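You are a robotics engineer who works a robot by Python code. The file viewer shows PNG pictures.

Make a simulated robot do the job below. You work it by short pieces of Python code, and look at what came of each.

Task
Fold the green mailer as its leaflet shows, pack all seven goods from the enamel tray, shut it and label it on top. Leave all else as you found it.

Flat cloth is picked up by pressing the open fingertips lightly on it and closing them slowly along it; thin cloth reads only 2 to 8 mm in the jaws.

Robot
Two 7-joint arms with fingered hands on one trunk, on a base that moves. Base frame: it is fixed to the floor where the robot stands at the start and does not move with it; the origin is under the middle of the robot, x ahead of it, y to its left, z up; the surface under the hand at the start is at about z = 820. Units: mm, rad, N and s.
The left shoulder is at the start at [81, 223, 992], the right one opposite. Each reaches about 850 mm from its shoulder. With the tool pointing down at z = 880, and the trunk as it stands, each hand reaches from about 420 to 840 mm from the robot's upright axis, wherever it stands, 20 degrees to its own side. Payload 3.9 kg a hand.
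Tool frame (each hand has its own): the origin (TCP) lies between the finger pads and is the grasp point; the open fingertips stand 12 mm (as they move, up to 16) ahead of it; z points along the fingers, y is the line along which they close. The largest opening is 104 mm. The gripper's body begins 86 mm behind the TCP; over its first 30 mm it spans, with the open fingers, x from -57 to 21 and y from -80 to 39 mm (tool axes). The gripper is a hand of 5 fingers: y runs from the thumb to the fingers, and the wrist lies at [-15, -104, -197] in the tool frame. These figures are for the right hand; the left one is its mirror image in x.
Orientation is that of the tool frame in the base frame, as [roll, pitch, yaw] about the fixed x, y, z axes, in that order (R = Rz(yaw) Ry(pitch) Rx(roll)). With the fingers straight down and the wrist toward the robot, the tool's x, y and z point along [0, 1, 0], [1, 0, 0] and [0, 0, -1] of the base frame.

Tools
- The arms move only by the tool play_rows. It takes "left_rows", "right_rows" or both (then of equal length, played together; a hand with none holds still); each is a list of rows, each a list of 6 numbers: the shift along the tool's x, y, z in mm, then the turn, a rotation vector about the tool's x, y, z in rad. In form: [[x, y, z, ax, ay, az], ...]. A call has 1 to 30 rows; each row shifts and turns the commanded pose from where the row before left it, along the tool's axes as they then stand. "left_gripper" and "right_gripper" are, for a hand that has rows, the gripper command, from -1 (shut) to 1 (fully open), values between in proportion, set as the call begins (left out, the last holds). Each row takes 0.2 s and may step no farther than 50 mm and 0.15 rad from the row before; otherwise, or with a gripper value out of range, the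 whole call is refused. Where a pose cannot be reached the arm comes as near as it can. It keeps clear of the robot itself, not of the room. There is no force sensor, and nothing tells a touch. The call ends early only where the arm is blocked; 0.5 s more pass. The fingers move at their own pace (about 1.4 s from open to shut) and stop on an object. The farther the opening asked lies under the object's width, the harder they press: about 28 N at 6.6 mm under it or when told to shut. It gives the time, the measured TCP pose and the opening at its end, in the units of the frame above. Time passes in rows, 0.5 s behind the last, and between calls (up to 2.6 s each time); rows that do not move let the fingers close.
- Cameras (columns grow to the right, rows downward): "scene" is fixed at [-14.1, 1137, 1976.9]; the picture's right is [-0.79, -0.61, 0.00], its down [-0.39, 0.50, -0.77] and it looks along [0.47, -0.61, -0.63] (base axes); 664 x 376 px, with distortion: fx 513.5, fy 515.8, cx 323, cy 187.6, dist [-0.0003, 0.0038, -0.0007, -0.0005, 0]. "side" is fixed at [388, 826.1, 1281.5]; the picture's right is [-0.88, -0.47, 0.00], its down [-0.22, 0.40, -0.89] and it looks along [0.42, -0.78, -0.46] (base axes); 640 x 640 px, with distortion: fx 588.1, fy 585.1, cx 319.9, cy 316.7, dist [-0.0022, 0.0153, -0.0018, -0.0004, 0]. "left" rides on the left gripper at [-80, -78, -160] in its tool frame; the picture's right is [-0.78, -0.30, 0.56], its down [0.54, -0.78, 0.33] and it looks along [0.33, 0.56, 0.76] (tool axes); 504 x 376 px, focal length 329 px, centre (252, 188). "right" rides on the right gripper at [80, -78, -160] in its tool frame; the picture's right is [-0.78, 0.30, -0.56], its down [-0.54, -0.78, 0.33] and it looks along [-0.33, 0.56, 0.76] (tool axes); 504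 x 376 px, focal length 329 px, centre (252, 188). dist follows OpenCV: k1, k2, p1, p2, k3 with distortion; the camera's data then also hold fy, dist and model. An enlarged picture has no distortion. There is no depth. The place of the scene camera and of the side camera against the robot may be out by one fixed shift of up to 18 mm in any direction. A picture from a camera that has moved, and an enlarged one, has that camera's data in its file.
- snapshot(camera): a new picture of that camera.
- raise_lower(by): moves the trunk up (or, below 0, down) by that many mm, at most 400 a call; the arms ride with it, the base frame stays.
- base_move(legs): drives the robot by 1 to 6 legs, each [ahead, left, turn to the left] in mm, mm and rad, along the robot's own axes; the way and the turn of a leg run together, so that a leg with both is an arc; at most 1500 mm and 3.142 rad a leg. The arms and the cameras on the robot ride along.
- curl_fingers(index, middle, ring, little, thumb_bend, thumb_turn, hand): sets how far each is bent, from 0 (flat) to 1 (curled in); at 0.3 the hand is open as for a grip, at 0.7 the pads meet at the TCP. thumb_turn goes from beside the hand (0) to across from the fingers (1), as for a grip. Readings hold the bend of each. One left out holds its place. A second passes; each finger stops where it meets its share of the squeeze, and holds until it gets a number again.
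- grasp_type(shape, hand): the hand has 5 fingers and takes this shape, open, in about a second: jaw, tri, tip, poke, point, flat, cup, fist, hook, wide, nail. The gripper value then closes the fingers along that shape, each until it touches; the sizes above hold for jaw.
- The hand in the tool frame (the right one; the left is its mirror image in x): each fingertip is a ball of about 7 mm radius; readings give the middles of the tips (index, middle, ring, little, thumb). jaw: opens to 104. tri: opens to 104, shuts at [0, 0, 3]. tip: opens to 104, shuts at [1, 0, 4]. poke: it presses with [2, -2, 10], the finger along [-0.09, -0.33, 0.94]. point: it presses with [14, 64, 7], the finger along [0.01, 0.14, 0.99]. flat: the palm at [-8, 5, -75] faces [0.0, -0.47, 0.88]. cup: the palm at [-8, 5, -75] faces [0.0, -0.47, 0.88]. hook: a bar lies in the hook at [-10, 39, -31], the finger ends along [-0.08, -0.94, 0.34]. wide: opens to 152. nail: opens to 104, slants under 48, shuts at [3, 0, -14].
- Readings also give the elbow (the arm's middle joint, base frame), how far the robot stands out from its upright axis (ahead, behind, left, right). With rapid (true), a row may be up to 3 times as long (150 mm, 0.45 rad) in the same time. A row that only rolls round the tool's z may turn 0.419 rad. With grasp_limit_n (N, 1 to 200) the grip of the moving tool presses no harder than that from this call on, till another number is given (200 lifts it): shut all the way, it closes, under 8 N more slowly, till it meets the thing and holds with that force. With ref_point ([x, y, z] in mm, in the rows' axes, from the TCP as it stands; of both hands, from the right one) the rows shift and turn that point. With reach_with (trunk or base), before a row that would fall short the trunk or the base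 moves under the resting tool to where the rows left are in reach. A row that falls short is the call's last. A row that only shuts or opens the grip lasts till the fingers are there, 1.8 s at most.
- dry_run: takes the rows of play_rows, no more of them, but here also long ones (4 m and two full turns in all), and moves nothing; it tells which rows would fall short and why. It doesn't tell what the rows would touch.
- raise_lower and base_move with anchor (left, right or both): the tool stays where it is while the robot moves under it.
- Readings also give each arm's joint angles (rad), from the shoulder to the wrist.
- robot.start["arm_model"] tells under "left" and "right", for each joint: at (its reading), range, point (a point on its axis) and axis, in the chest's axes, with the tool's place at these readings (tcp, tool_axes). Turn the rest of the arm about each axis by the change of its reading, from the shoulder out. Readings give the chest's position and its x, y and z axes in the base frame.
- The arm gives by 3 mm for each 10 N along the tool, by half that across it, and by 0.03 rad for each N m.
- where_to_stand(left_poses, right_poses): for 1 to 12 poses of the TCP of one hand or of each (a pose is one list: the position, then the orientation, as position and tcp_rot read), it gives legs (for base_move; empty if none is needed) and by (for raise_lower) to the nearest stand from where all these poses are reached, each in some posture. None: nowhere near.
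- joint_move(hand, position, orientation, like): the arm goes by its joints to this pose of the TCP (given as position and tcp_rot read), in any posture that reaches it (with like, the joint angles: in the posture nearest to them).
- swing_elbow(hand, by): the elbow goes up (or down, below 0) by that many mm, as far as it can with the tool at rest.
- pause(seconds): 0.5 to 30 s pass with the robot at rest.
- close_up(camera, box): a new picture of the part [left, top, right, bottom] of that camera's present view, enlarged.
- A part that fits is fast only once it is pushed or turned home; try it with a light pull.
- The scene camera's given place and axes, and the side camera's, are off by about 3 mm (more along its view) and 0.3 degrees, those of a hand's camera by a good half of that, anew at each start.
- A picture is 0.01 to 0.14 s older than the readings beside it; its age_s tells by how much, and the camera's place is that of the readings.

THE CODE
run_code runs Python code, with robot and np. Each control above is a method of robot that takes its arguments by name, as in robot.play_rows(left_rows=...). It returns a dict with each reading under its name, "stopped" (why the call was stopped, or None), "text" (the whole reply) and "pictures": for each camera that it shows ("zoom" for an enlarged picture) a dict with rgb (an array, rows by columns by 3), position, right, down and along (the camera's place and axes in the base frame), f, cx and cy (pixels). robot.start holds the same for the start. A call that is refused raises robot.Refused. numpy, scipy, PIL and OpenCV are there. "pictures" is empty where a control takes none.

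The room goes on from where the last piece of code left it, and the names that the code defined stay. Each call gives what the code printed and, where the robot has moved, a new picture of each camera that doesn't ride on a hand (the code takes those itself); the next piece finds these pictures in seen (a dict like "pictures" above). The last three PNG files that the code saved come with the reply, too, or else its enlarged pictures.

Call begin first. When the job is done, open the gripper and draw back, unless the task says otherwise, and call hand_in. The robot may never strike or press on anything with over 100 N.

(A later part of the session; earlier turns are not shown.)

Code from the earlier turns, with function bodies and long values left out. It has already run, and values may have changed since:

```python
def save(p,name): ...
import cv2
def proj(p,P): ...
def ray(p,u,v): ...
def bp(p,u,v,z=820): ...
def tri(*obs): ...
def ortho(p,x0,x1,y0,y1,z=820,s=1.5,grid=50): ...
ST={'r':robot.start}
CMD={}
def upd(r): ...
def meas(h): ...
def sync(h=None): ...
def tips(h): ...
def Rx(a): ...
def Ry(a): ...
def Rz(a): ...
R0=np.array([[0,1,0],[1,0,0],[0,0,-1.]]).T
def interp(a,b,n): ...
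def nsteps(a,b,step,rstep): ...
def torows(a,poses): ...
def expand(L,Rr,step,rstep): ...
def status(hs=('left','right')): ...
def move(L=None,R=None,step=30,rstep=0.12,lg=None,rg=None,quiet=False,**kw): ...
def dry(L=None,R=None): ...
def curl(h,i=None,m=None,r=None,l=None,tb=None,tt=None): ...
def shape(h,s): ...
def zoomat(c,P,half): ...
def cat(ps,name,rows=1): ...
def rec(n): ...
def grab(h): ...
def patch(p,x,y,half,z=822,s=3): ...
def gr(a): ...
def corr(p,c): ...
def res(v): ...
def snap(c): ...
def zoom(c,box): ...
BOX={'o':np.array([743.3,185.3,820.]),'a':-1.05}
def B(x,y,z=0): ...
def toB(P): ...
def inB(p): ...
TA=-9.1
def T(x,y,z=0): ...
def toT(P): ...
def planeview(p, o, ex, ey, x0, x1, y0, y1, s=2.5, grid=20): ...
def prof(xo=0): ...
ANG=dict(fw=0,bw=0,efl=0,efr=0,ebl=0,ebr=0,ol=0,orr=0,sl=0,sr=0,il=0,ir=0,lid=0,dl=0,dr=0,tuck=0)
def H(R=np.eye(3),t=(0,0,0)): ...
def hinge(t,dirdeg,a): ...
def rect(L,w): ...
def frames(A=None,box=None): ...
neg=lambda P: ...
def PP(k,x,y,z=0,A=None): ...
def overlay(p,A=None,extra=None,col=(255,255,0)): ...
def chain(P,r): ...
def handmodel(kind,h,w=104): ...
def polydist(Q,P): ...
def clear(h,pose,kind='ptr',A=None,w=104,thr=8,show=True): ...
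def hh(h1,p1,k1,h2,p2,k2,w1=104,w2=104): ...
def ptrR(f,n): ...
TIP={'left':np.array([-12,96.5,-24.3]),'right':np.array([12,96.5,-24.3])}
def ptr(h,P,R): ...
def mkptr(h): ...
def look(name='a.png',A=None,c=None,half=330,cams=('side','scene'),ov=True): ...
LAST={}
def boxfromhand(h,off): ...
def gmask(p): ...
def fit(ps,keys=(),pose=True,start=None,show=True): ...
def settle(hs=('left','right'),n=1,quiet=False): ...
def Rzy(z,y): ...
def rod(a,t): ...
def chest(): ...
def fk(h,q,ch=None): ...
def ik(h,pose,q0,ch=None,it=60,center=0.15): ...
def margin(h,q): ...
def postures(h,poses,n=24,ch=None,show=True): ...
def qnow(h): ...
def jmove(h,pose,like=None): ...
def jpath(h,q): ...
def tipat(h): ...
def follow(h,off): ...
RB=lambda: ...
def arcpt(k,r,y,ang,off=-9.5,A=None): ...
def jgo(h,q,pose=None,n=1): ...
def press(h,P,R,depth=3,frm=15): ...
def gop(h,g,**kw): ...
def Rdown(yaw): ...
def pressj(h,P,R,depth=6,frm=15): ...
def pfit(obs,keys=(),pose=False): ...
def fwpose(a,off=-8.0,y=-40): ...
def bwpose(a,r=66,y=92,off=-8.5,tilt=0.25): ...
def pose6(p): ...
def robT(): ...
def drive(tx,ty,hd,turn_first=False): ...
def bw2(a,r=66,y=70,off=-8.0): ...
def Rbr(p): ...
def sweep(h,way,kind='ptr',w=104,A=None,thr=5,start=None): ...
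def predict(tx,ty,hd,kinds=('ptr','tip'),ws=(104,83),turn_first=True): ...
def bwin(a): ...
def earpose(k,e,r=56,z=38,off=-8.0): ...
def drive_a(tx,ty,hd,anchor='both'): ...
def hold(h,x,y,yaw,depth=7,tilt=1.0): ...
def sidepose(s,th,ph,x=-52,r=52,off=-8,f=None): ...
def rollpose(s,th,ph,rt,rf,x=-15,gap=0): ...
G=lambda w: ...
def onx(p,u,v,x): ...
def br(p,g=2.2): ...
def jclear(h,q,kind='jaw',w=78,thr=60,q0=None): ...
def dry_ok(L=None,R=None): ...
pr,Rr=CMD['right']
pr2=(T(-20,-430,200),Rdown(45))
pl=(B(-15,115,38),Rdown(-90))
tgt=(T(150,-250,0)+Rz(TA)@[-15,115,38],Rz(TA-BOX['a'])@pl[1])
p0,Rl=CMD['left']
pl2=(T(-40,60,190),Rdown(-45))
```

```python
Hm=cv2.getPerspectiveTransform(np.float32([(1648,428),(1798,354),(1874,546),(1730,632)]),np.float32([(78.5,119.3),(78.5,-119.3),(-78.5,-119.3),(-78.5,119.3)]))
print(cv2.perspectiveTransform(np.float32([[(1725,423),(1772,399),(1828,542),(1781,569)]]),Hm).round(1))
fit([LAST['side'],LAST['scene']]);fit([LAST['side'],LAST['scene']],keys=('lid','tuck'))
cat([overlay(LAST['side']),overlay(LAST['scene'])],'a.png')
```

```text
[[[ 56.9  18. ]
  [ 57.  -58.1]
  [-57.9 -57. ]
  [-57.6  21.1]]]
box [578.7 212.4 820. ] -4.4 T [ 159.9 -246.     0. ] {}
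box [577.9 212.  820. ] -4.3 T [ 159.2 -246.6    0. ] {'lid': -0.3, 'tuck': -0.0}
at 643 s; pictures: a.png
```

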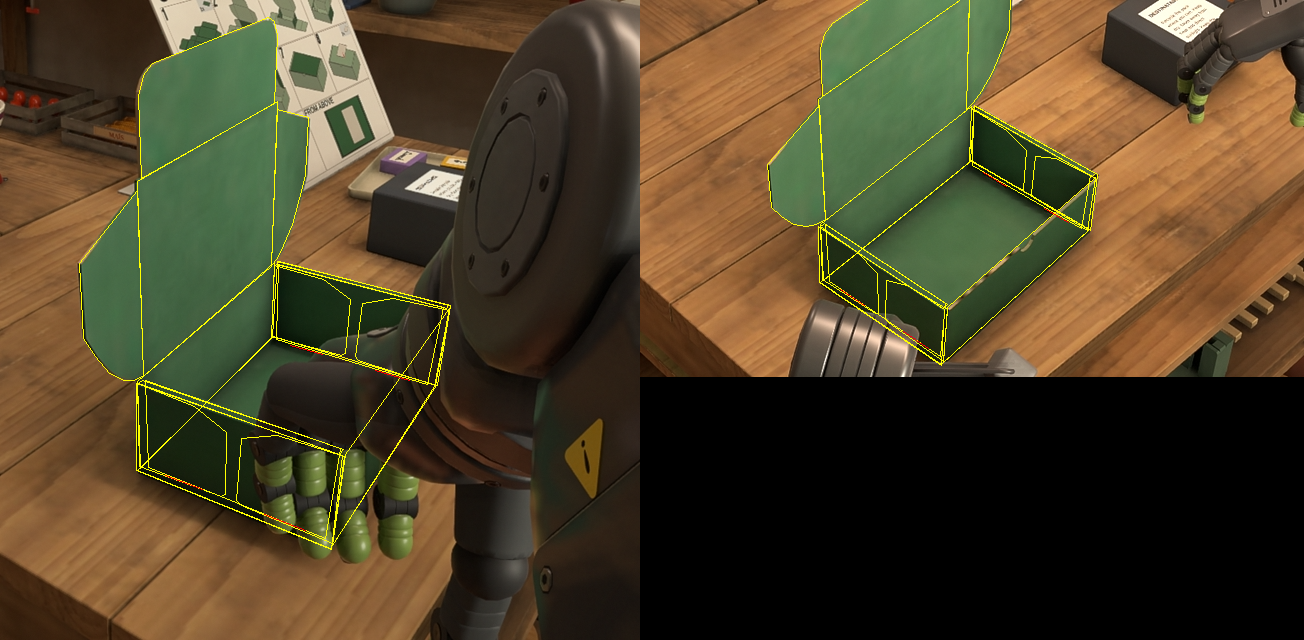

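```python
ANG['lid']=0;ANG['tuck']=0
def dustpose(s,e,r=48,hh_=55,off=-8.5,lid=None):
    h='left' if s>0 else 'right';k='dl' if s>0 else 'dr'
    tab={0:(0.0,-.92,-.38),45:(.2,-.9,-.38),90:(.42,-.83,-.36),130:(.6,-.72,-.34)}
    f=np.array([np.interp(e,list(tab),[t[j] for t in tab.values()]) for j in range(3)])*[1,s,1]
    A={k:e}
    if lid is not None:A['lid']=lid
    return ptr(h,PP(k,r,-s*hh_,off,A),RB()@ptrR(f,[0,0,1])),A
for e in (-12,0,30,60,90,110,130):
    p,A=dustpose(1,e);print(e,toB(p[0]).round(),end=' ');clear('left',p,'ptr',A if e>=0 else None,thr=10)
if predict(-420,-130,-1,('jaw','jaw'),(45,78)): drive(-420,-130,-1)
DP=[dustpose(1,e)[0] for e in (-15,0,30,60,90,110,130)]
oo=postures('left',DP)
```

```text
-12 [111. 239.  85.]     left []
0 [101. 242.  85.]     left [(0, 'index', 'dl')]
30 [ 63. 241.  86.]     left [(0, 'index', 'dl')]
60 [ 29. 225.  86.]     left [(0, 'index', 'dl')]
90 [  4. 197.  85.]     left [(0, 'index', 'dl')]
110 [ -5. 176.  84.]     left [(0, 'index', 'dl')]
130 [ -7. 155.  83.]     left [(0, 'index', 'dl')]
sweep left {}
left ends [-79. 290. 190.]
sweep right {}
right ends [-100. -200.  200.]
drive None (array([-420.39885581, -128.30433365]), np.float64(-0.9840571943024887))
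left * m 0.46 err 0 [ 1.58  0.33 -0.82  0.59  1.76 -1.55 -1.25] -> [ 1.39  0.69 -1.08  1.89  1.07 -1.01  0.37] elbowT [-42. 176. 192.]
left   m 0.01 err 0 [ 1.73  0.39 -1.4   0.59 -0.85  1.4   1.82] -> [ 2.12  0.71 -2.01  1.89  1.18 -0.47  0.74] elbowT [-45. 193. 228.]
left   m -1.09 err 54 [ 2.01  0.28 -2.56  0.59 -2.86 -1.31 -1.63] -> [ 1.96  0.75 -1.81  1.89 -1.96  0.59 -2.49] elbowT [-45. 164. 297.]
left   m -3.59 err 180 [ 1.91 -0.13  2.05  0.59  1.97  1.73  1.31] -> [ 2.61 -0.4   2.57  1.99  2.12  1.12  1.01] elbowT [-33.  59. 272.]
left   m -3.60 err 180 [ 1.81 -0.16  1.69  0.59 -0.83 -1.82 -1.78] -> [ 2.61 -0.4   2.57  1.99 -1.02 -1.12 -2.13] elbowT [-32.  51. 248.]
at 645 s; pictures: scene, side
```

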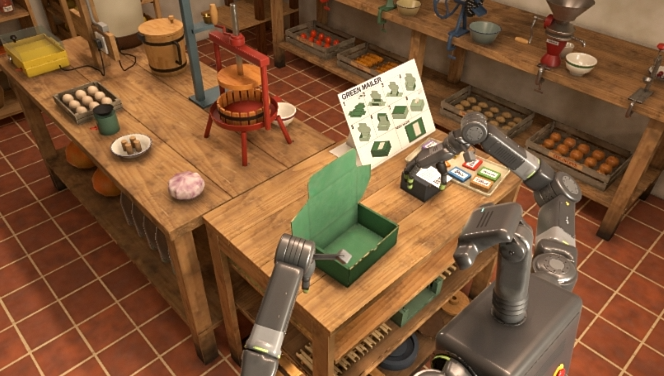

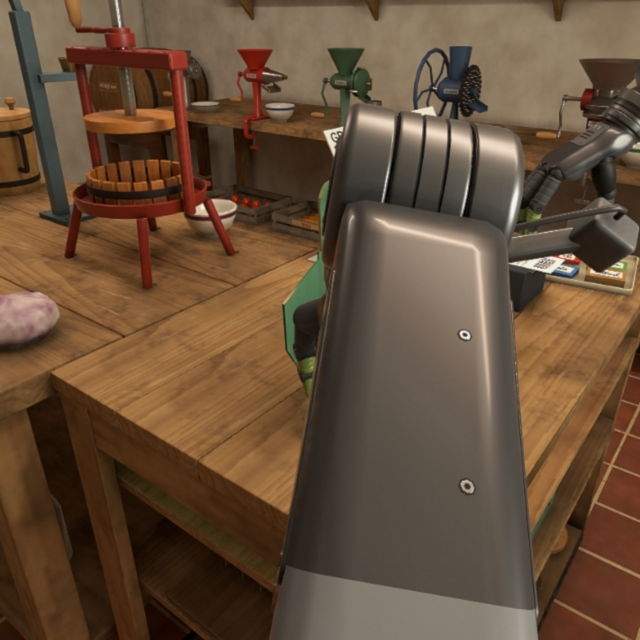

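```python
Rh=Rdown(70)@Rx(1)
way=[(B(-12,-25,130),Rh),(B(-12,-25,40),Rh)]
sweep('right',way,'jaw',78,thr=10)
if dry_ok(R=way):
    move(R=way[:1],rg=0.5);move(R=way[1:],step=20)
    hold('right',-12,-25,70,depth=7)
mkptr('left')
p0=dustpose(1,-15)[0]
wl=[(p0[0]+RB()@[0,70,20],p0[1]),p0]
sweep('left',wl,'ptr',thr=12)
print([hh('right',CMD['right'],'jaw','left',dustpose(1,e)[0],'ptr',78) for e in (90,130)])
if dry_ok(L=wl+[dustpose(1,e)[0] for e in (0,30,60,90,130)]):
    move(L=wl);settle('left');print(toB(tips('left')[0]).round(1))
look('a.png',c=B(40,80,100),half=200,cams=('side','scene','left'))
```

```text
sweep right {}
right p [562.4 188.4 948.9] err [-1.6  0.5 -1.1] rerr [ 0.     0.003 -0.007] w 78.2
right p [564.5 188.3 856.7] err [ 0.5  0.4 -3.3] rerr [ 0.002  0.004 -0.005] w 78.2
right p [563.5 187.1 834.5] err [-0.5 -0.8  8.2] rerr [ 0.014 -0.014  0.002] w 77.4
tips [[-1.7, 19.7, 9.6], [13.5, 13.4, 12.2], [28.9, 8.0, 14.6], [44.7, 4.6, 29.2], [-27.8, -70.5, 11.9]]
[0.4, 0.41, 0.4, 0.41, 0.4, 0.99]
left [-11.8  95.7 -25.2] [0.0, 1.0, 0.99, 0.99, 1.0, 0.87]
sweep left {}
[111, 84]
left p [709.1 438.9 905.3] err [ 0.7 -1.4  0.6] rerr [-0.002  0.     0.002] w 50.6
left p [709.  440.  905.1] err [ 0.6 -0.3  0.4] rerr [-0.002  0.     0.002] w 50.6
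[101.8 151.  133.5]
at 659 s; pictures: scene, side, a.png
```

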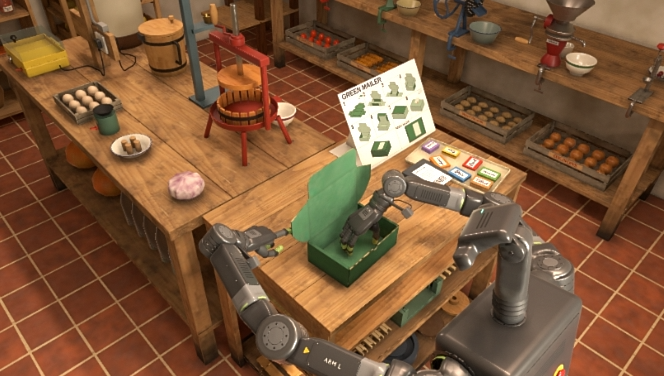

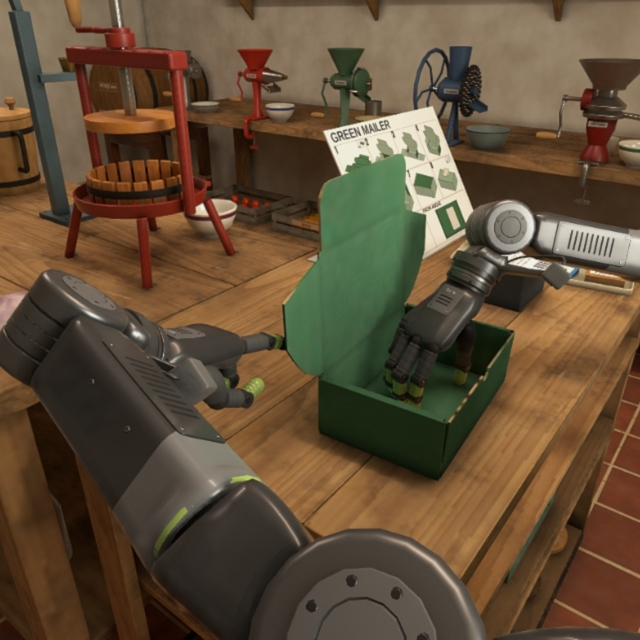

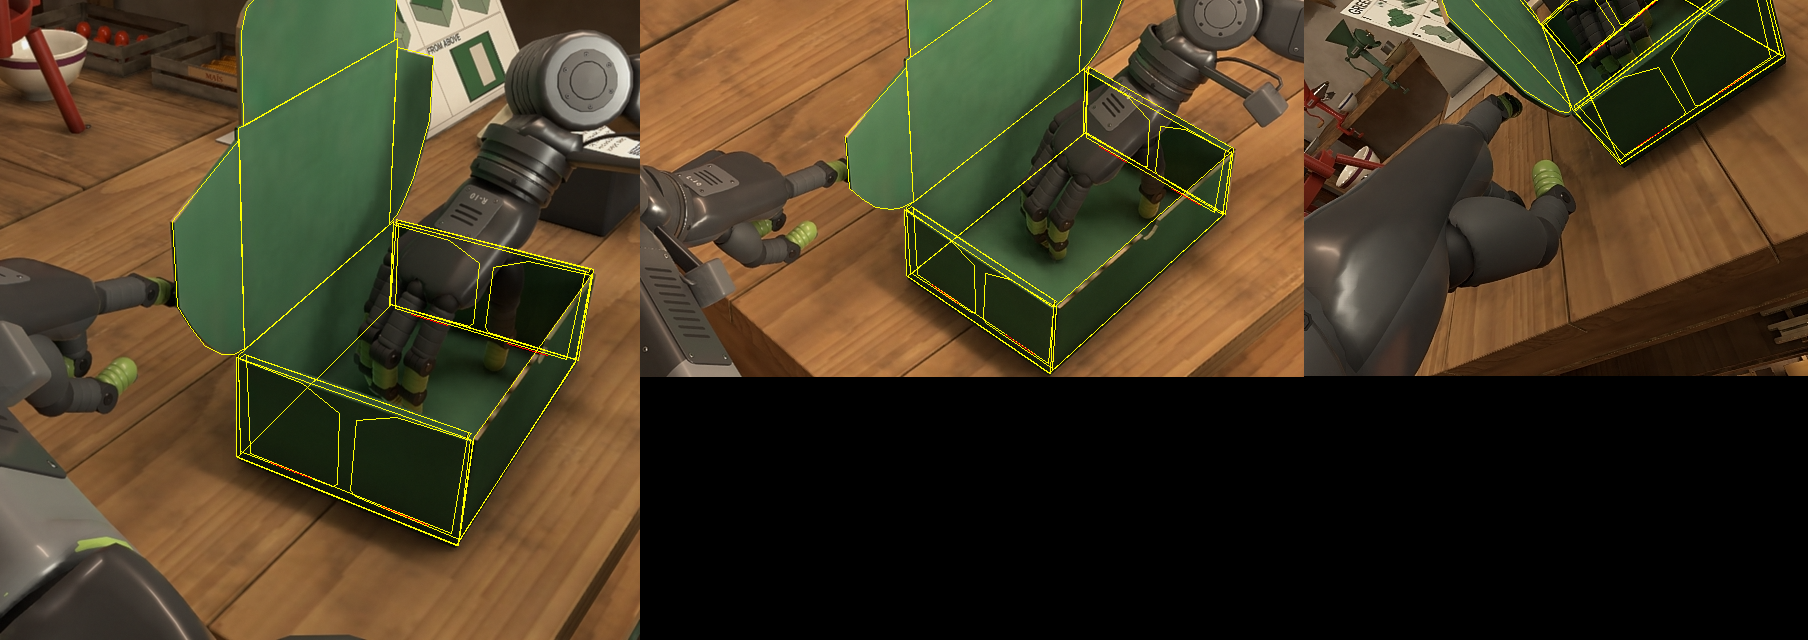

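```python
st=[(0,0),(15,3),(30,6),(45,8),(60,8)]
move(L=[dustpose(1,e,lid=l)[0] for e,l in st],step=10)
look('a.png',A=dustpose(1,60,lid=8)[1],c=B(40,80,130),half=200,cams=('side','scene','left'))
```

```text
left p [615.2 434.3 900. ] err [-0.9  0.5 -0.2] rerr [0.003 0.005 0.007] w 53.5
at 663 s; pictures: scene, side, a.png
```

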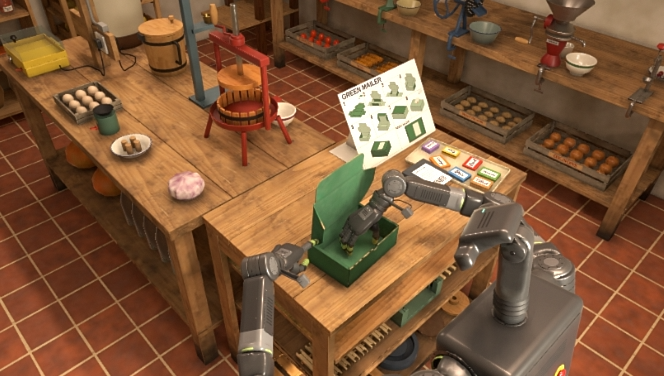

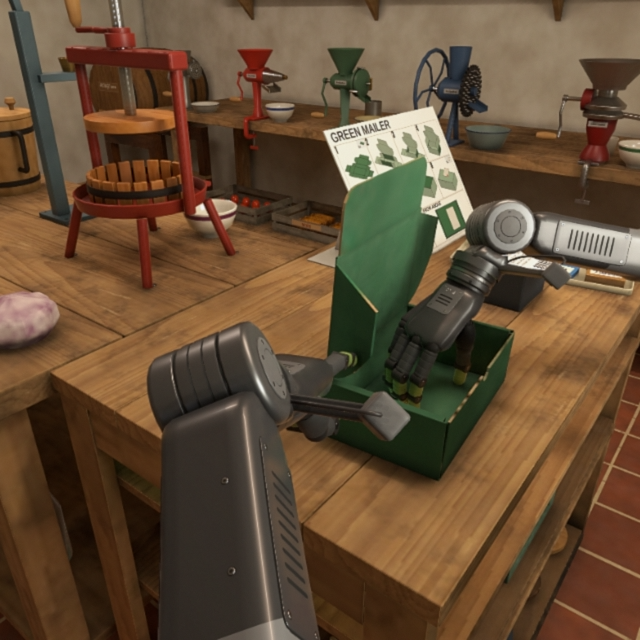

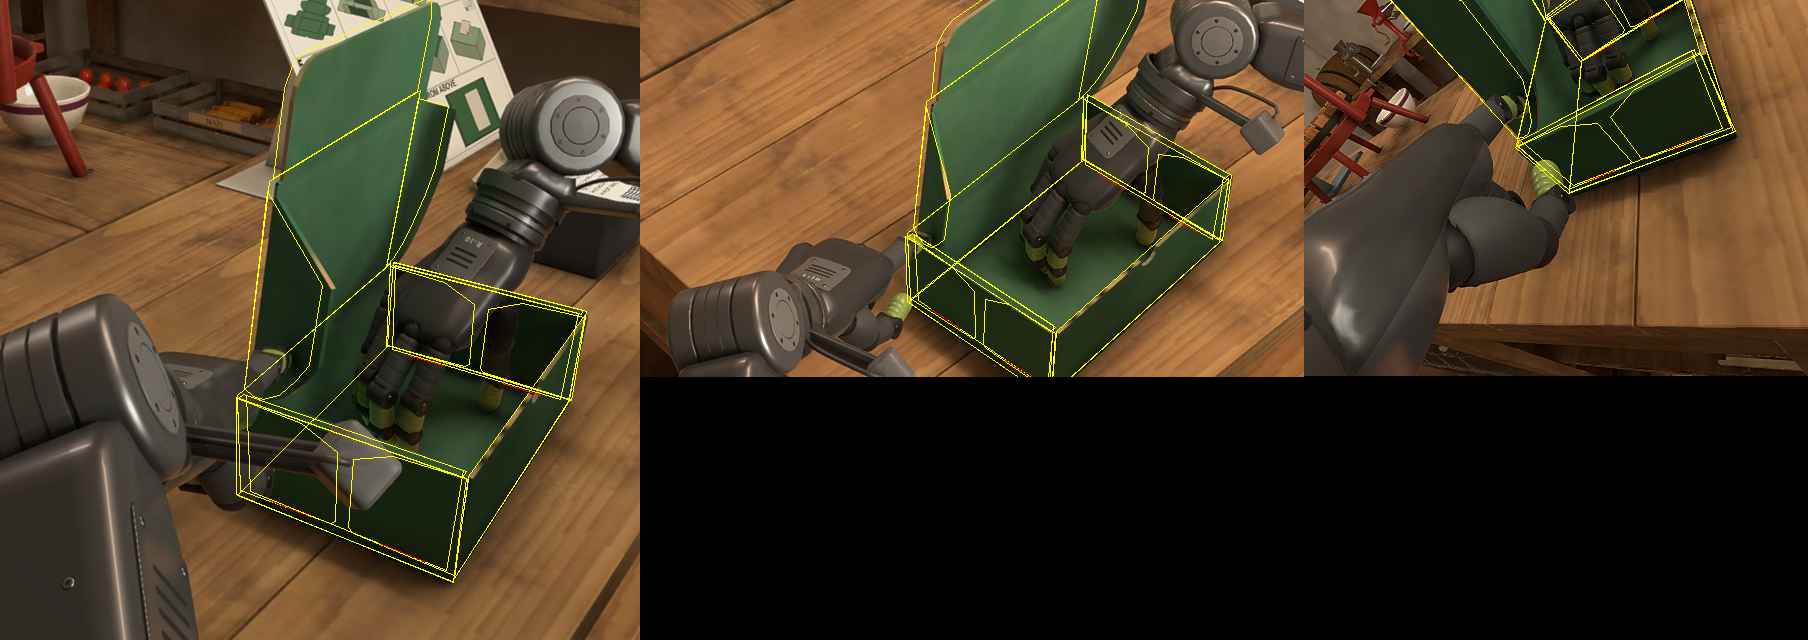

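```python
st=[(75,6),(90,4),(105,1),(115,-1),(124,-3)]
move(L=[dustpose(1,e,lid=l)[0] for e,l in st],step=10)
print(toB(tips('left')[0]).round(1),toB(CMD['left'][0]+CMD['left'][1]@TIP['left']).round(1))
look('a.png',A=dustpose(1,124,lid=-3)[1],c=B(40,80,130),half=200,cams=('scene','left','right'))
ANG.update(dl=124,lid=-3)
```

```text
left p [585.5 375.  902.8] err [-1.   2.1 -2.4] rerr [-0.003  0.004 -0.006] w 49.3
[ 43.9  96.8 130.6] [ 38.9  87.2 136.8]
at 668 s; pictures: scene, side, a.png
```

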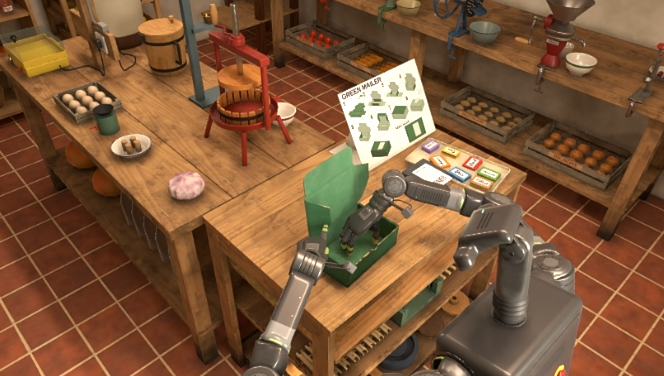

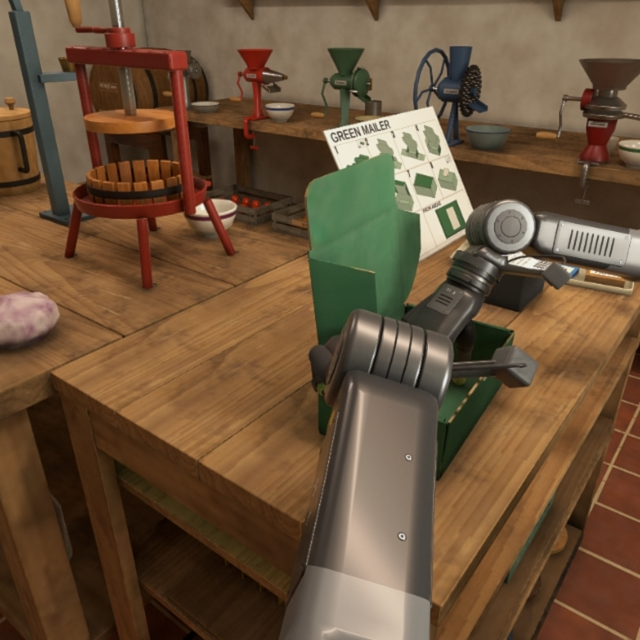

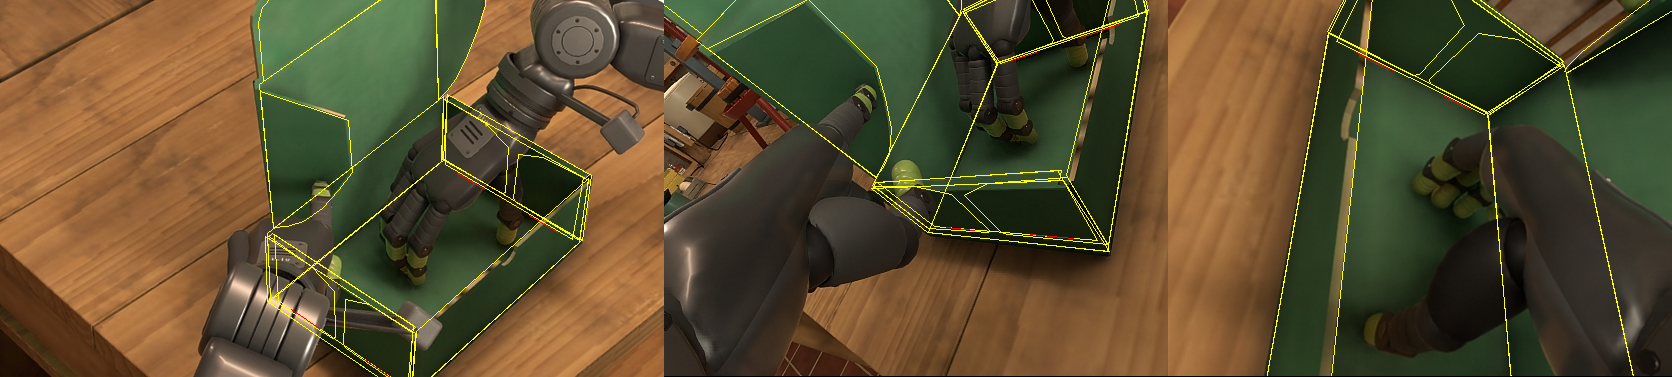

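```python
p,Rl=CMD['left']
move(L=[(p+RB()@[-22,40,0],Rl),(p+RB()@[-40,130,10],Rl)],step=15)
ANG.update(dl=78,lid=0)
look('a.png',c=B(40,80,130),half=150,cams=('side','scene','left'))
```

```text
left p [557.1 505.9 913.6] err [ 0.6  0.4 -1.6] rerr [-0.002  0.003 -0.005] w 50.7
at 671 s; pictures: scene, side, a.png
```

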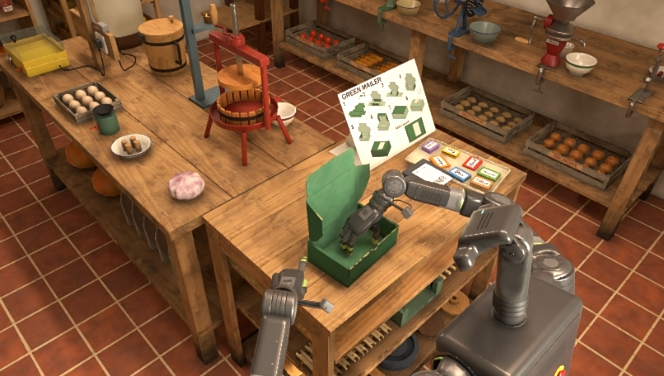

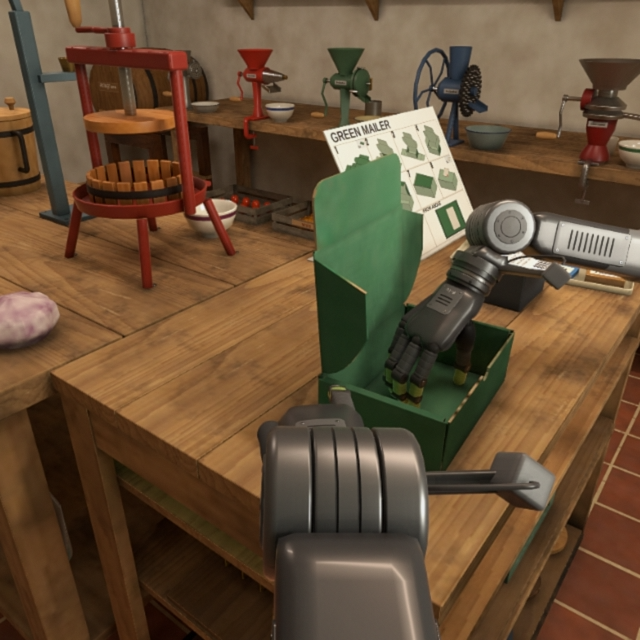

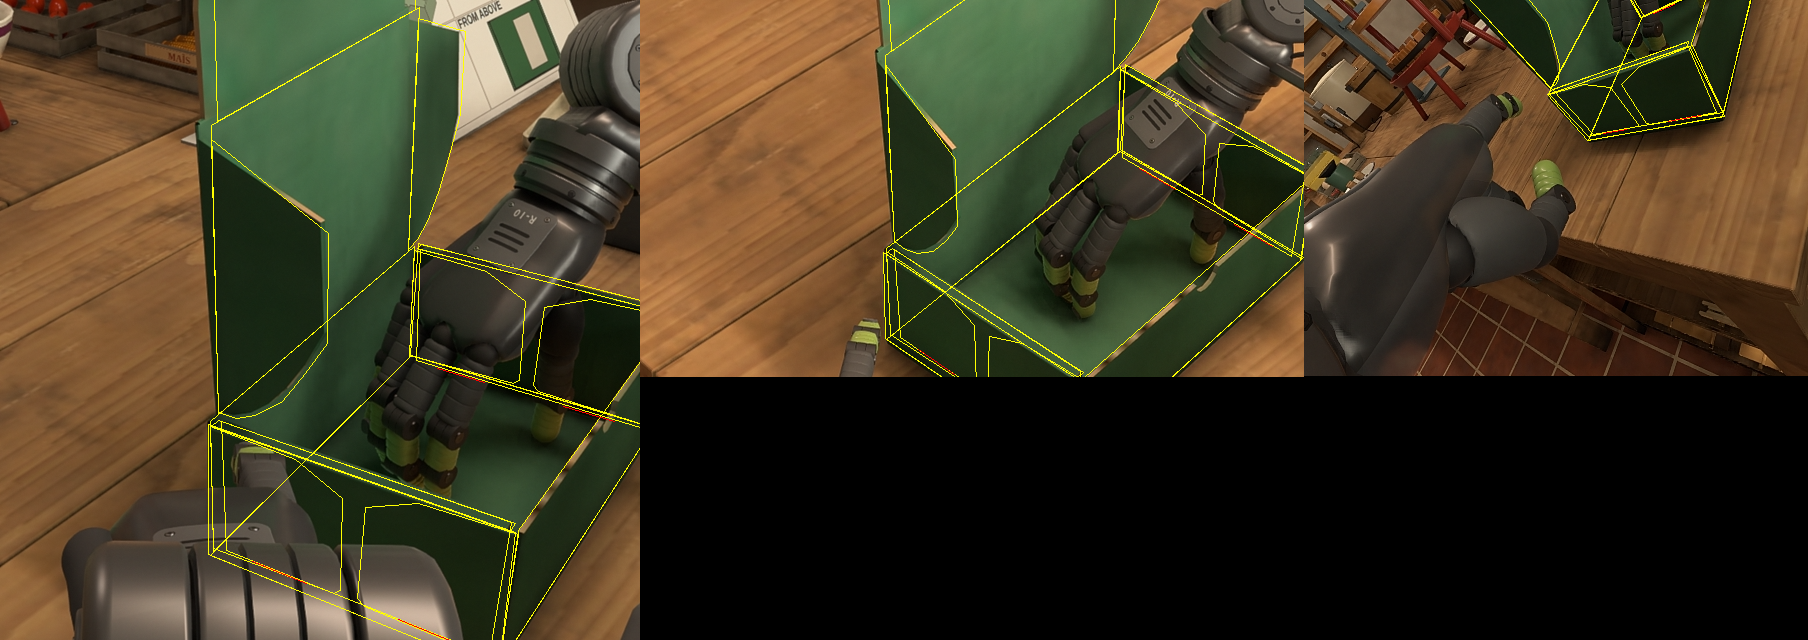

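```python
sd,sc=LAST['side'],LAST['scene']
pfit([(sd,'dl',(68,-118),(323,220)),(sc,'dl',(68,-118),(954-640,148)),(sd,'lid',(149.5,107),(200,121)),(sc,'lid',(149.5,107),(878-640,48))],keys=('dl','lid'))
```

```text
box [577.9 212.  820. ] -4.3 T [ 159.2 -246.6    0. ] {'dl': 81.5, 'lid': -2.6} res [ 0.4  0.9  0.1  0.1 -1.7  1.9 -1.3  3.2]
at 671 s; pictures: none, as the robot has not moved
```

```python
st=[(70,-2),(90,-1),(105,-1),(115,-2),(124,-3),(131,-4)]
W=[dustpose(1,e,lid=l)[0] for e,l in st]
clear('left',W[-1],'ptr',dict(dl=131,lid=-4),thr=10)
move(L=W[:1],step=20);move(L=W[1:],step=10)
print(toB(tips('left')[0]).round(1),toB(CMD['left'][0]+CMD['left'][1]@TIP['left']).round(1))
p,Rl=CMD['left']
move(L=[(p+RB()@[-25,45,0],Rl),(p+RB()@[-40,140,10],Rl)],step=15)
ANG.update(dl=88)
look('a.png',c=B(40,80,130),half=150,cams=('side','scene'))
```

```text
left [(-1, 'index', 'dl')]
left p [615.3 426.4 904.6] err [-0.1  0.7 -2.2] rerr [-0.001 -0.002 -0.002] w 50.7
left p [586.3 364.6 905.4] err [-1.1 -1.3  0.2] rerr [-0.008 -0.001 -0.002] w 46.4
[ 39.   82.3 130.9] [ 42.7  81.9 137.2]
left p [557.2 509.6 913. ] err [-0.9  1.1 -2.2] rerr [-0.003  0.001 -0.004] w 50.7
at 677 s; pictures: scene, side, a.png
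```

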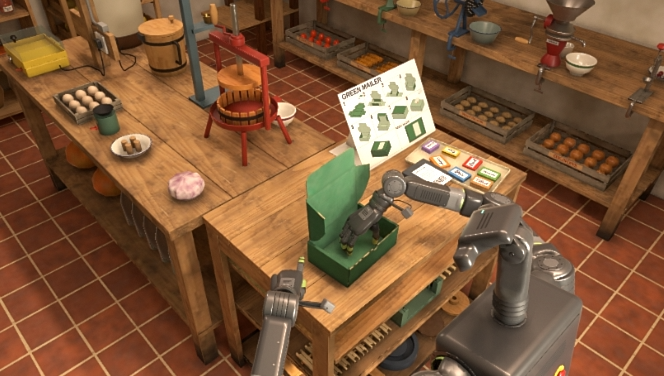

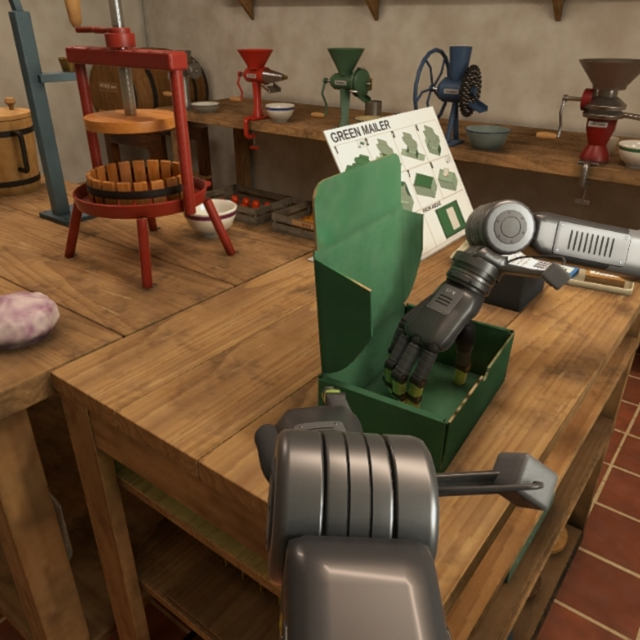

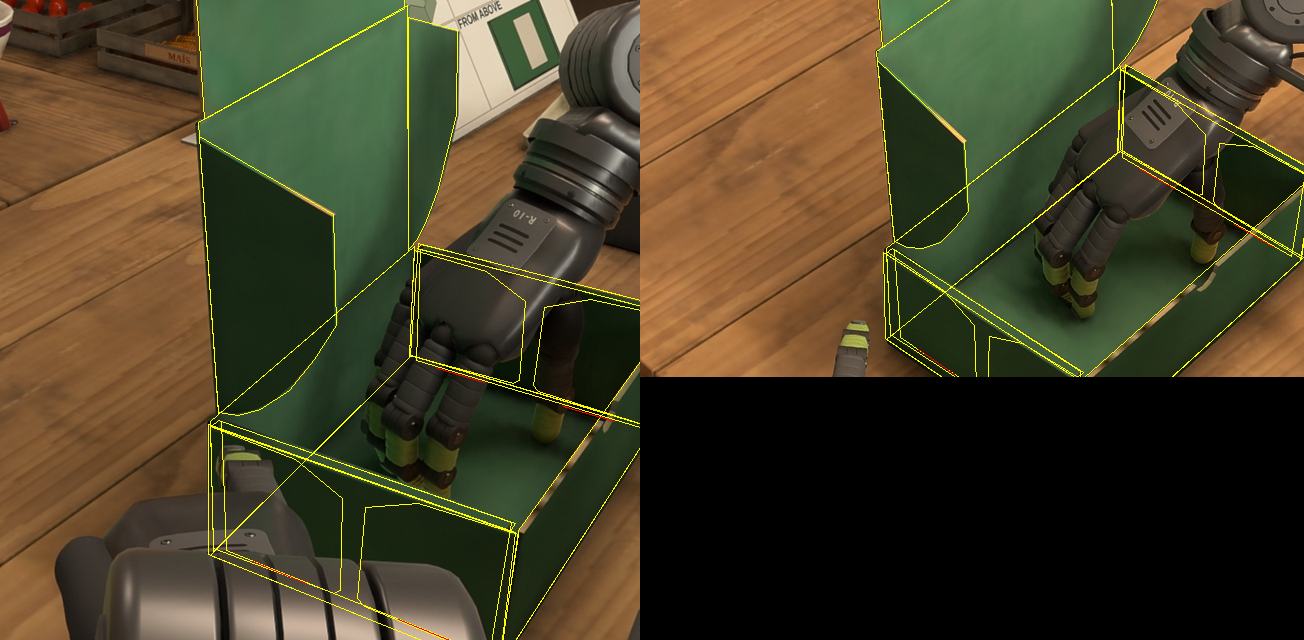

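```python
pr,Rr=CMD['right']
move(R=[(pr+[0,0,110],Rr)],step=20)
pr2=(B(-110,-230,190),Rdown(50));pl2=(B(-130,200,220),Rdown(-20))
sweep('right',[pr2],'jaw',78,thr=15);sweep('left',[pl2],'ptr',thr=15)
if dry_ok(L=[pl2],R=[pr2]): move(L=[pl2],R=[pr2])
shape('left','jaw');gop('left',1)
F=frames();Rlid=F['lid'][:3,:3]
up_=Rlid[:,0];back=-Rlid[:,2];yl=RB()[:,1]
zt=np.cos(np.radians(30))*yl-np.sin(np.radians(30))*up_
Rcl=np.array([np.cross(back,zt),back,zt]).T
Pcl=PP('lid',122,-99,0)-3*zt
print(toB(Pcl).round(1));clear('right',(Pcl,Rcl),'jaw',w=30,thr=10);clear('right',(Pcl,Rcl),'jaw',dict(tuck=122),w=3,thr=10)
def tuckpose(ph,r=56,y=-52,off=-8.5,lean=None):
    lean=np.interp(ph,[0,60,120],[-5,10,25]) if lean is None else lean
    R=RB()@Ry(-lean)@R0
    tip=PP('tuck',r,y,off,dict(tuck=ph))
    return (tip-R@[0,59,3.5],R)
for ph in (-12,0,30,60,90,120):
    p=tuckpose(ph);print(ph,toB(p[0]).round(),hh('right',(Pcl,Rcl),'jaw','left',p,'jaw',3,104),end='');clear('left',p,'jaw',dict(tuck=max(ph,0)),thr=8)
```

```text
right p [563.4 187.4 936.6] err [-0.6 -0.5  0.3] rerr [-0.004 -0.001  0.004] w 78.8
sweep right {}
sweep left {}
left p [ 463.4  420.6 1037.5] err [ 0.  -0.6 -2.5] rerr [ 0.002 -0.004  0.002] w 50.7
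right p [ 452.3  -10.5 1012.1] err [ 1.6 -1.5  2.1] rerr [-0.001 -0.003  0.004] w 78.8
[  88.  -101.6  201.7]
    right []
    right [(0, 'thumb', 'lid'), (1, 'fist', 'lid'), (1, 'fist', 'dr'), (1, 'index', 'lid'), (3, 'thumb', 'dr'), (4, 'thumb', 'tuck'), (6, 'index', 'dr')]
-12 [ 55. -52. 288.] 70    left []
0 [ 44. -52. 291.] 73    left [(0, 'fist', 'tuck'), (1, 'index', 'tuck')]
30 [ 14. -52. 283.] 75    left [(0, 'fist', 'tuck'), (0, 'index', 'tuck')]
60 [-10. -52. 259.] 67    left [(0, 'fist', 'tuck'), (0, 'index', 'tuck')]
90 [-23. -52. 226.] 57    left [(0, 'fist', 'tuck'), (1, 'index', 'tuck')]
120 [-19. -52. 189.] 47    left [(0, 'fist', 'tuck'), (1, 'index', 'tuck')]
at 684 s; pictures: scene, side
```

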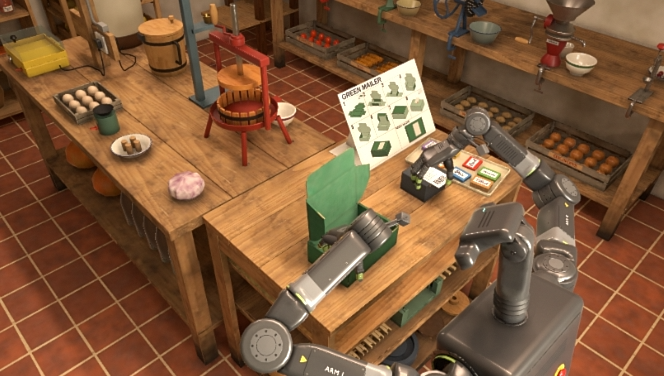

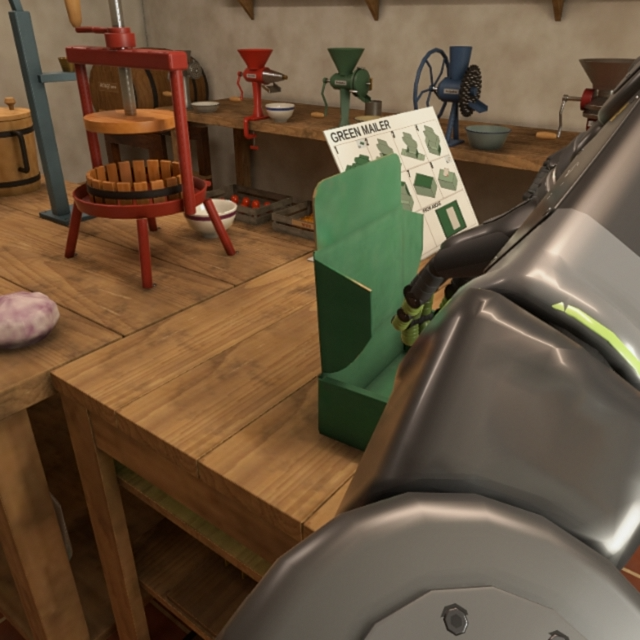

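```python
if predict(-410,-320,3,('jaw','jaw'),(104,78),turn_first=False): drive(-410,-320,3)
pre_r=(Pcl-90*zt,Rcl)
TP=[tuckpose(ph) for ph in (-14,0,30,60,90,120)]
pre_l=(TP[0][0]+[0,0,50],TP[0][1])
postures('right',[pre_r,(Pcl,Rcl)]);postures('left',[pre_l]+TP)
sweep('right',[pre_r],'jaw',40,thr=20)
wl=[(B(-60,-20,345),TP[0][1]),pre_l,TP[0]]
sweep('left',wl,'jaw',104,thr=10)
print(dry_ok(R=[pre_r,(Pcl,Rcl)]),dry_ok(L=wl+TP[1:]))
look('a.png',c=B(40,0,150),half=200)
```

```text
sweep left {}
left ends [-139.   38.  220.]
sweep right {}
right ends [ -89. -389.  190.]
drive None (array([-409.99451125, -318.45203838]), np.float64(2.568281135508615))
right * m 0.84 err 0 [ 1.5   0.58 -0.69  1.23  1.57 -1.17  0.83] -> [ 1.43  0.51 -0.78  1.35  1.43 -1.03  0.98] elbowT [ -57. -697.  178.]
right   m 0.68 err 0 [ 1.61  0.67 -0.94  1.23 -1.39  1.03 -2.33] -> [ 1.59  0.61 -1.1   1.35 -1.49  0.84 -2.16] elbowT [ -65. -717.  206.]
right   m 0.06 err 0 [-1.01  2.41  1.24  1.23 -0.58  0.67 -2.64] -> [-1.07  2.51  1.22  1.35 -0.72  0.45 -2.47] elbowT [ -92. -733.  321.]
right   m 0.04 err 0 [-1.07  2.4   1.36  1.23  2.44 -0.7   0.57] -> [-1.11  2.5   1.29  1.35  2.32 -0.48  0.73] elbowT [ -89. -735.  307.]
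right   m -0.91 err 45 [ 2.2  -0.37  2.04  1.23 -0.97 -1.6  -0.4 ] -> [ 2.31 -0.4   2.35  1.36 -1.05 -1.37 -0.53] elbowT [ -62. -426.  361.]
left   m 0.33 err 0 [ 2.32 -0.07 -1.6   0.59 -1.55  1.59 -2.45] -> [ 2.27  0.29 -1.83  1.91 -2.21  1.43 -1.37] elbowT [ -87. -126.  408.]
left * m 0.33 err 0 [ 2.28 -0.08 -1.44  0.59  1.43 -1.64  0.69] -> [ 2.1   0.31 -1.65  1.91  0.83 -1.57  1.66] elbowT [ -81. -126.  397.]
sweep right {}
sweep left {}
True True
at 691 s; pictures: scene, side, a.png
```

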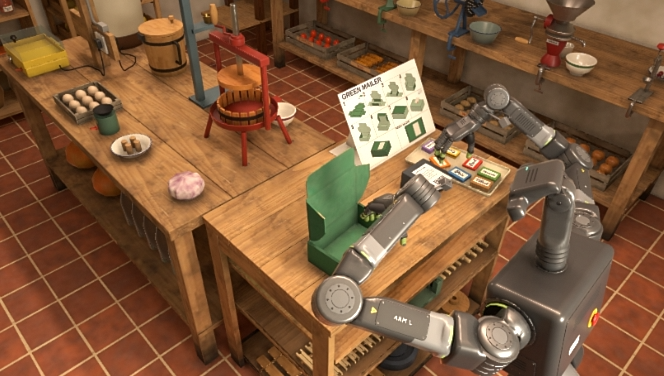

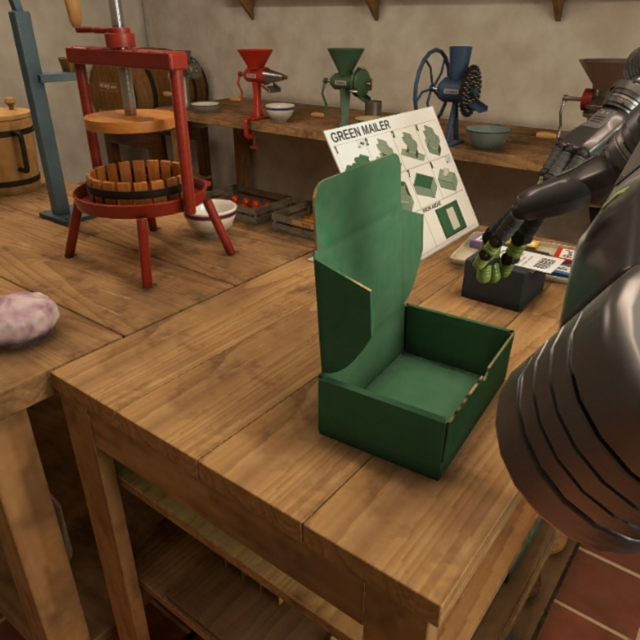

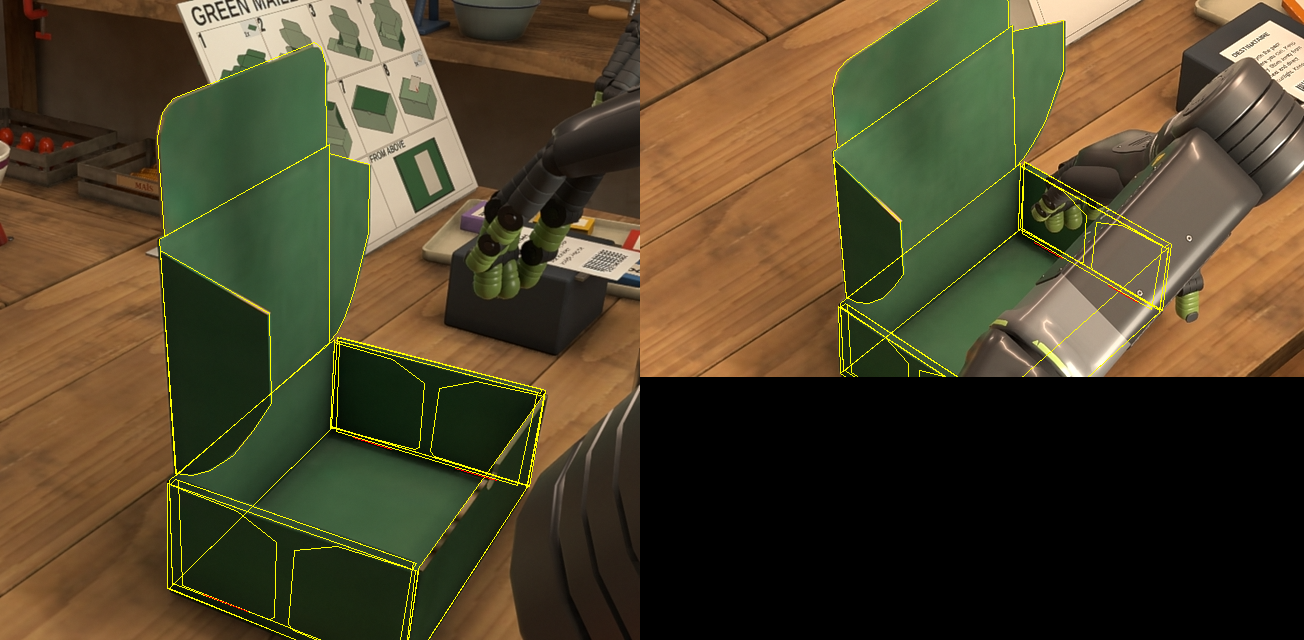

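```python
move(R=[pre_r],rg=G(36));settle('right');move(R=[(Pcl,Rcl)],step=12);settle('right')
print(toB(tips('right')).round(1).tolist())
z1=snap('right')
gop('right',-1,grasp_limit_n=200);upd(robot.pause(seconds=.5))
print(toB(tips('right')).round(1).tolist(),ST['r']['right_gripper_width'])
look('a.png',c=B(60,-60,170),half=150,cams=('side','scene','right'))
```

```text
right p [ 655.6   28.4 1067.1] err [0.4 2.4 0.6] rerr [-0.002 -0.     0.006] w 36.2
right p [ 652.5   25.5 1065.5] err [-2.7 -0.5 -1. ] rerr [-0.002 -0.    -0.003] w 36.2
right p [ 654.5  102.8 1019.6] err [-3.4 -1.2 -2.1] rerr [-0.001  0.001 -0.004] w 36.2
right p [ 658.7  103.6 1021.4] err [ 0.8 -0.4 -0.3] rerr [-0.001  0.001 -0.002] w 36.2
[[114.1, -95.9, 202.7], [113.4, -103.7, 187.6], [112.5, -115.6, 176.3], [114.5, -133.3, 169.5], [62.5, -98.9, 201.9]]
[[94.6, -96.2, 205.5], [92.8, -104.2, 191.6], [88.5, -115.7, 178.7], [87.9, -134.5, 172.6], [81.7, -99.3, 202.5]] 0.0
at 704 s; pictures: scene, side, a.png
```

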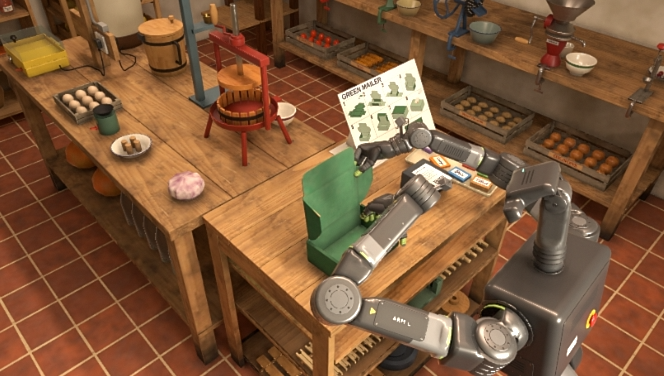

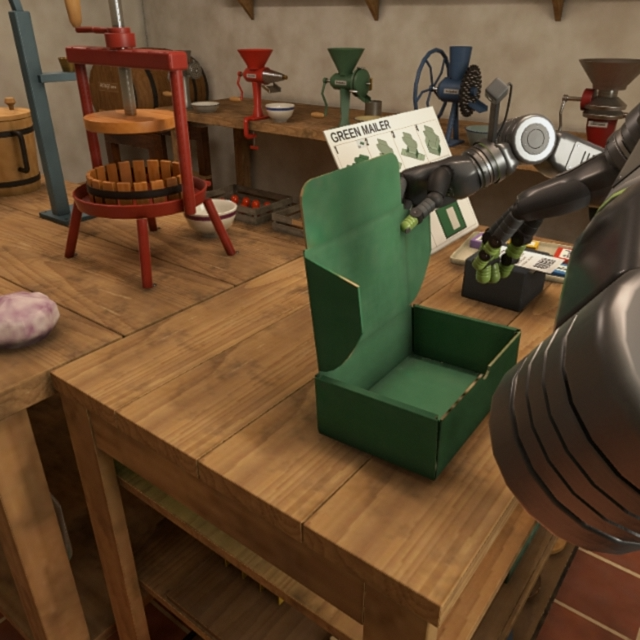

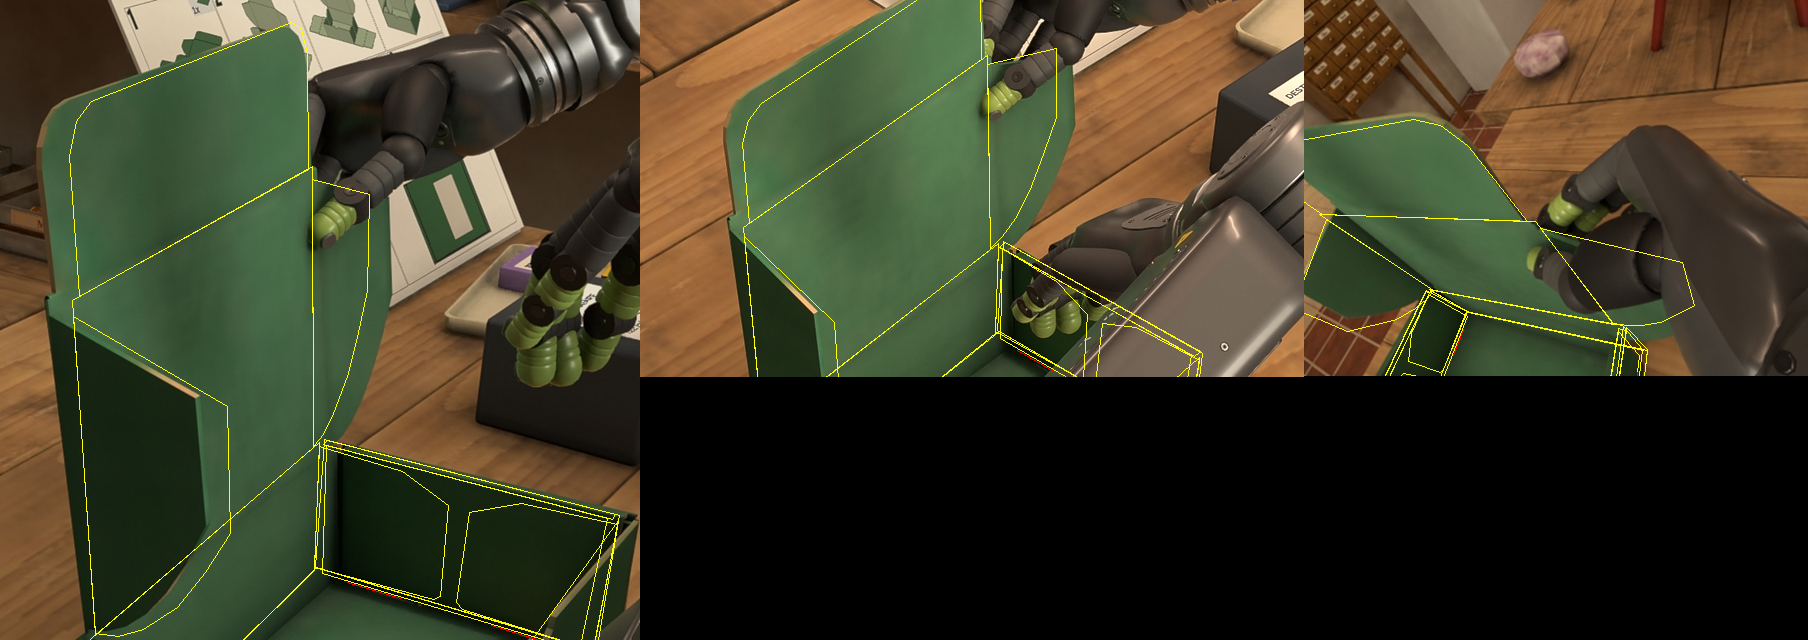

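```python
sd,sc=LAST['side'],LAST['scene']
fit([zoomat('side',B(40,0,150),220),zoomat('scene',B(40,0,120),200)],keys=('lid','dr'))
TP=[tuckpose(ph) for ph in (-14,0,30,60,90,120)]
pre_l=(TP[0][0]+[0,0,50],TP[0][1])
wl=[(B(-60,-20,345),TP[0][1]),pre_l,TP[0]]
sweep('left',wl,'jaw',104,thr=10)
print([hh('right',CMD['right'],'jaw','left',p,'jaw',3,104) for p in TP])
if dry_ok(L=wl+TP[1:]):
    move(L=wl[:2]);settle('left');move(L=wl[2:],step=12)
    print(toB(tips('left')).round(1).tolist())
look('a.png',c=B(60,0,200),half=170,cams=('side','scene'))
```

```text
box [575.7 215.9 820. ] -8.1 T [ 156.5 -243.     0. ] {'lid': -6.3, 'dr': 2.3}
sweep left {}
[65, 69, 73, 66, 57, 46]
left p [ 638.4  154.6 1153.8] err [ 1.1 -0.  -0.2] rerr [-0.002  0.001  0.001] w 95.9
left p [ 636.8  152.9 1153.3] err [-0.5 -1.7 -0.7] rerr [-0.001  0.     0.001] w 95.9
left p [ 636.   154.  1103.4] err [-1.3 -0.6 -0.6] rerr [-0.001  0.     0.001] w 95.9
[[125.8, -58.9, 275.1], [126.6, -42.0, 274.6], [127.4, -26.7, 277.3], [126.4, -9.7, 297.1], [9.0, -52.4, 288.0]]
at 714 s; pictures: scene, side, a.png
```

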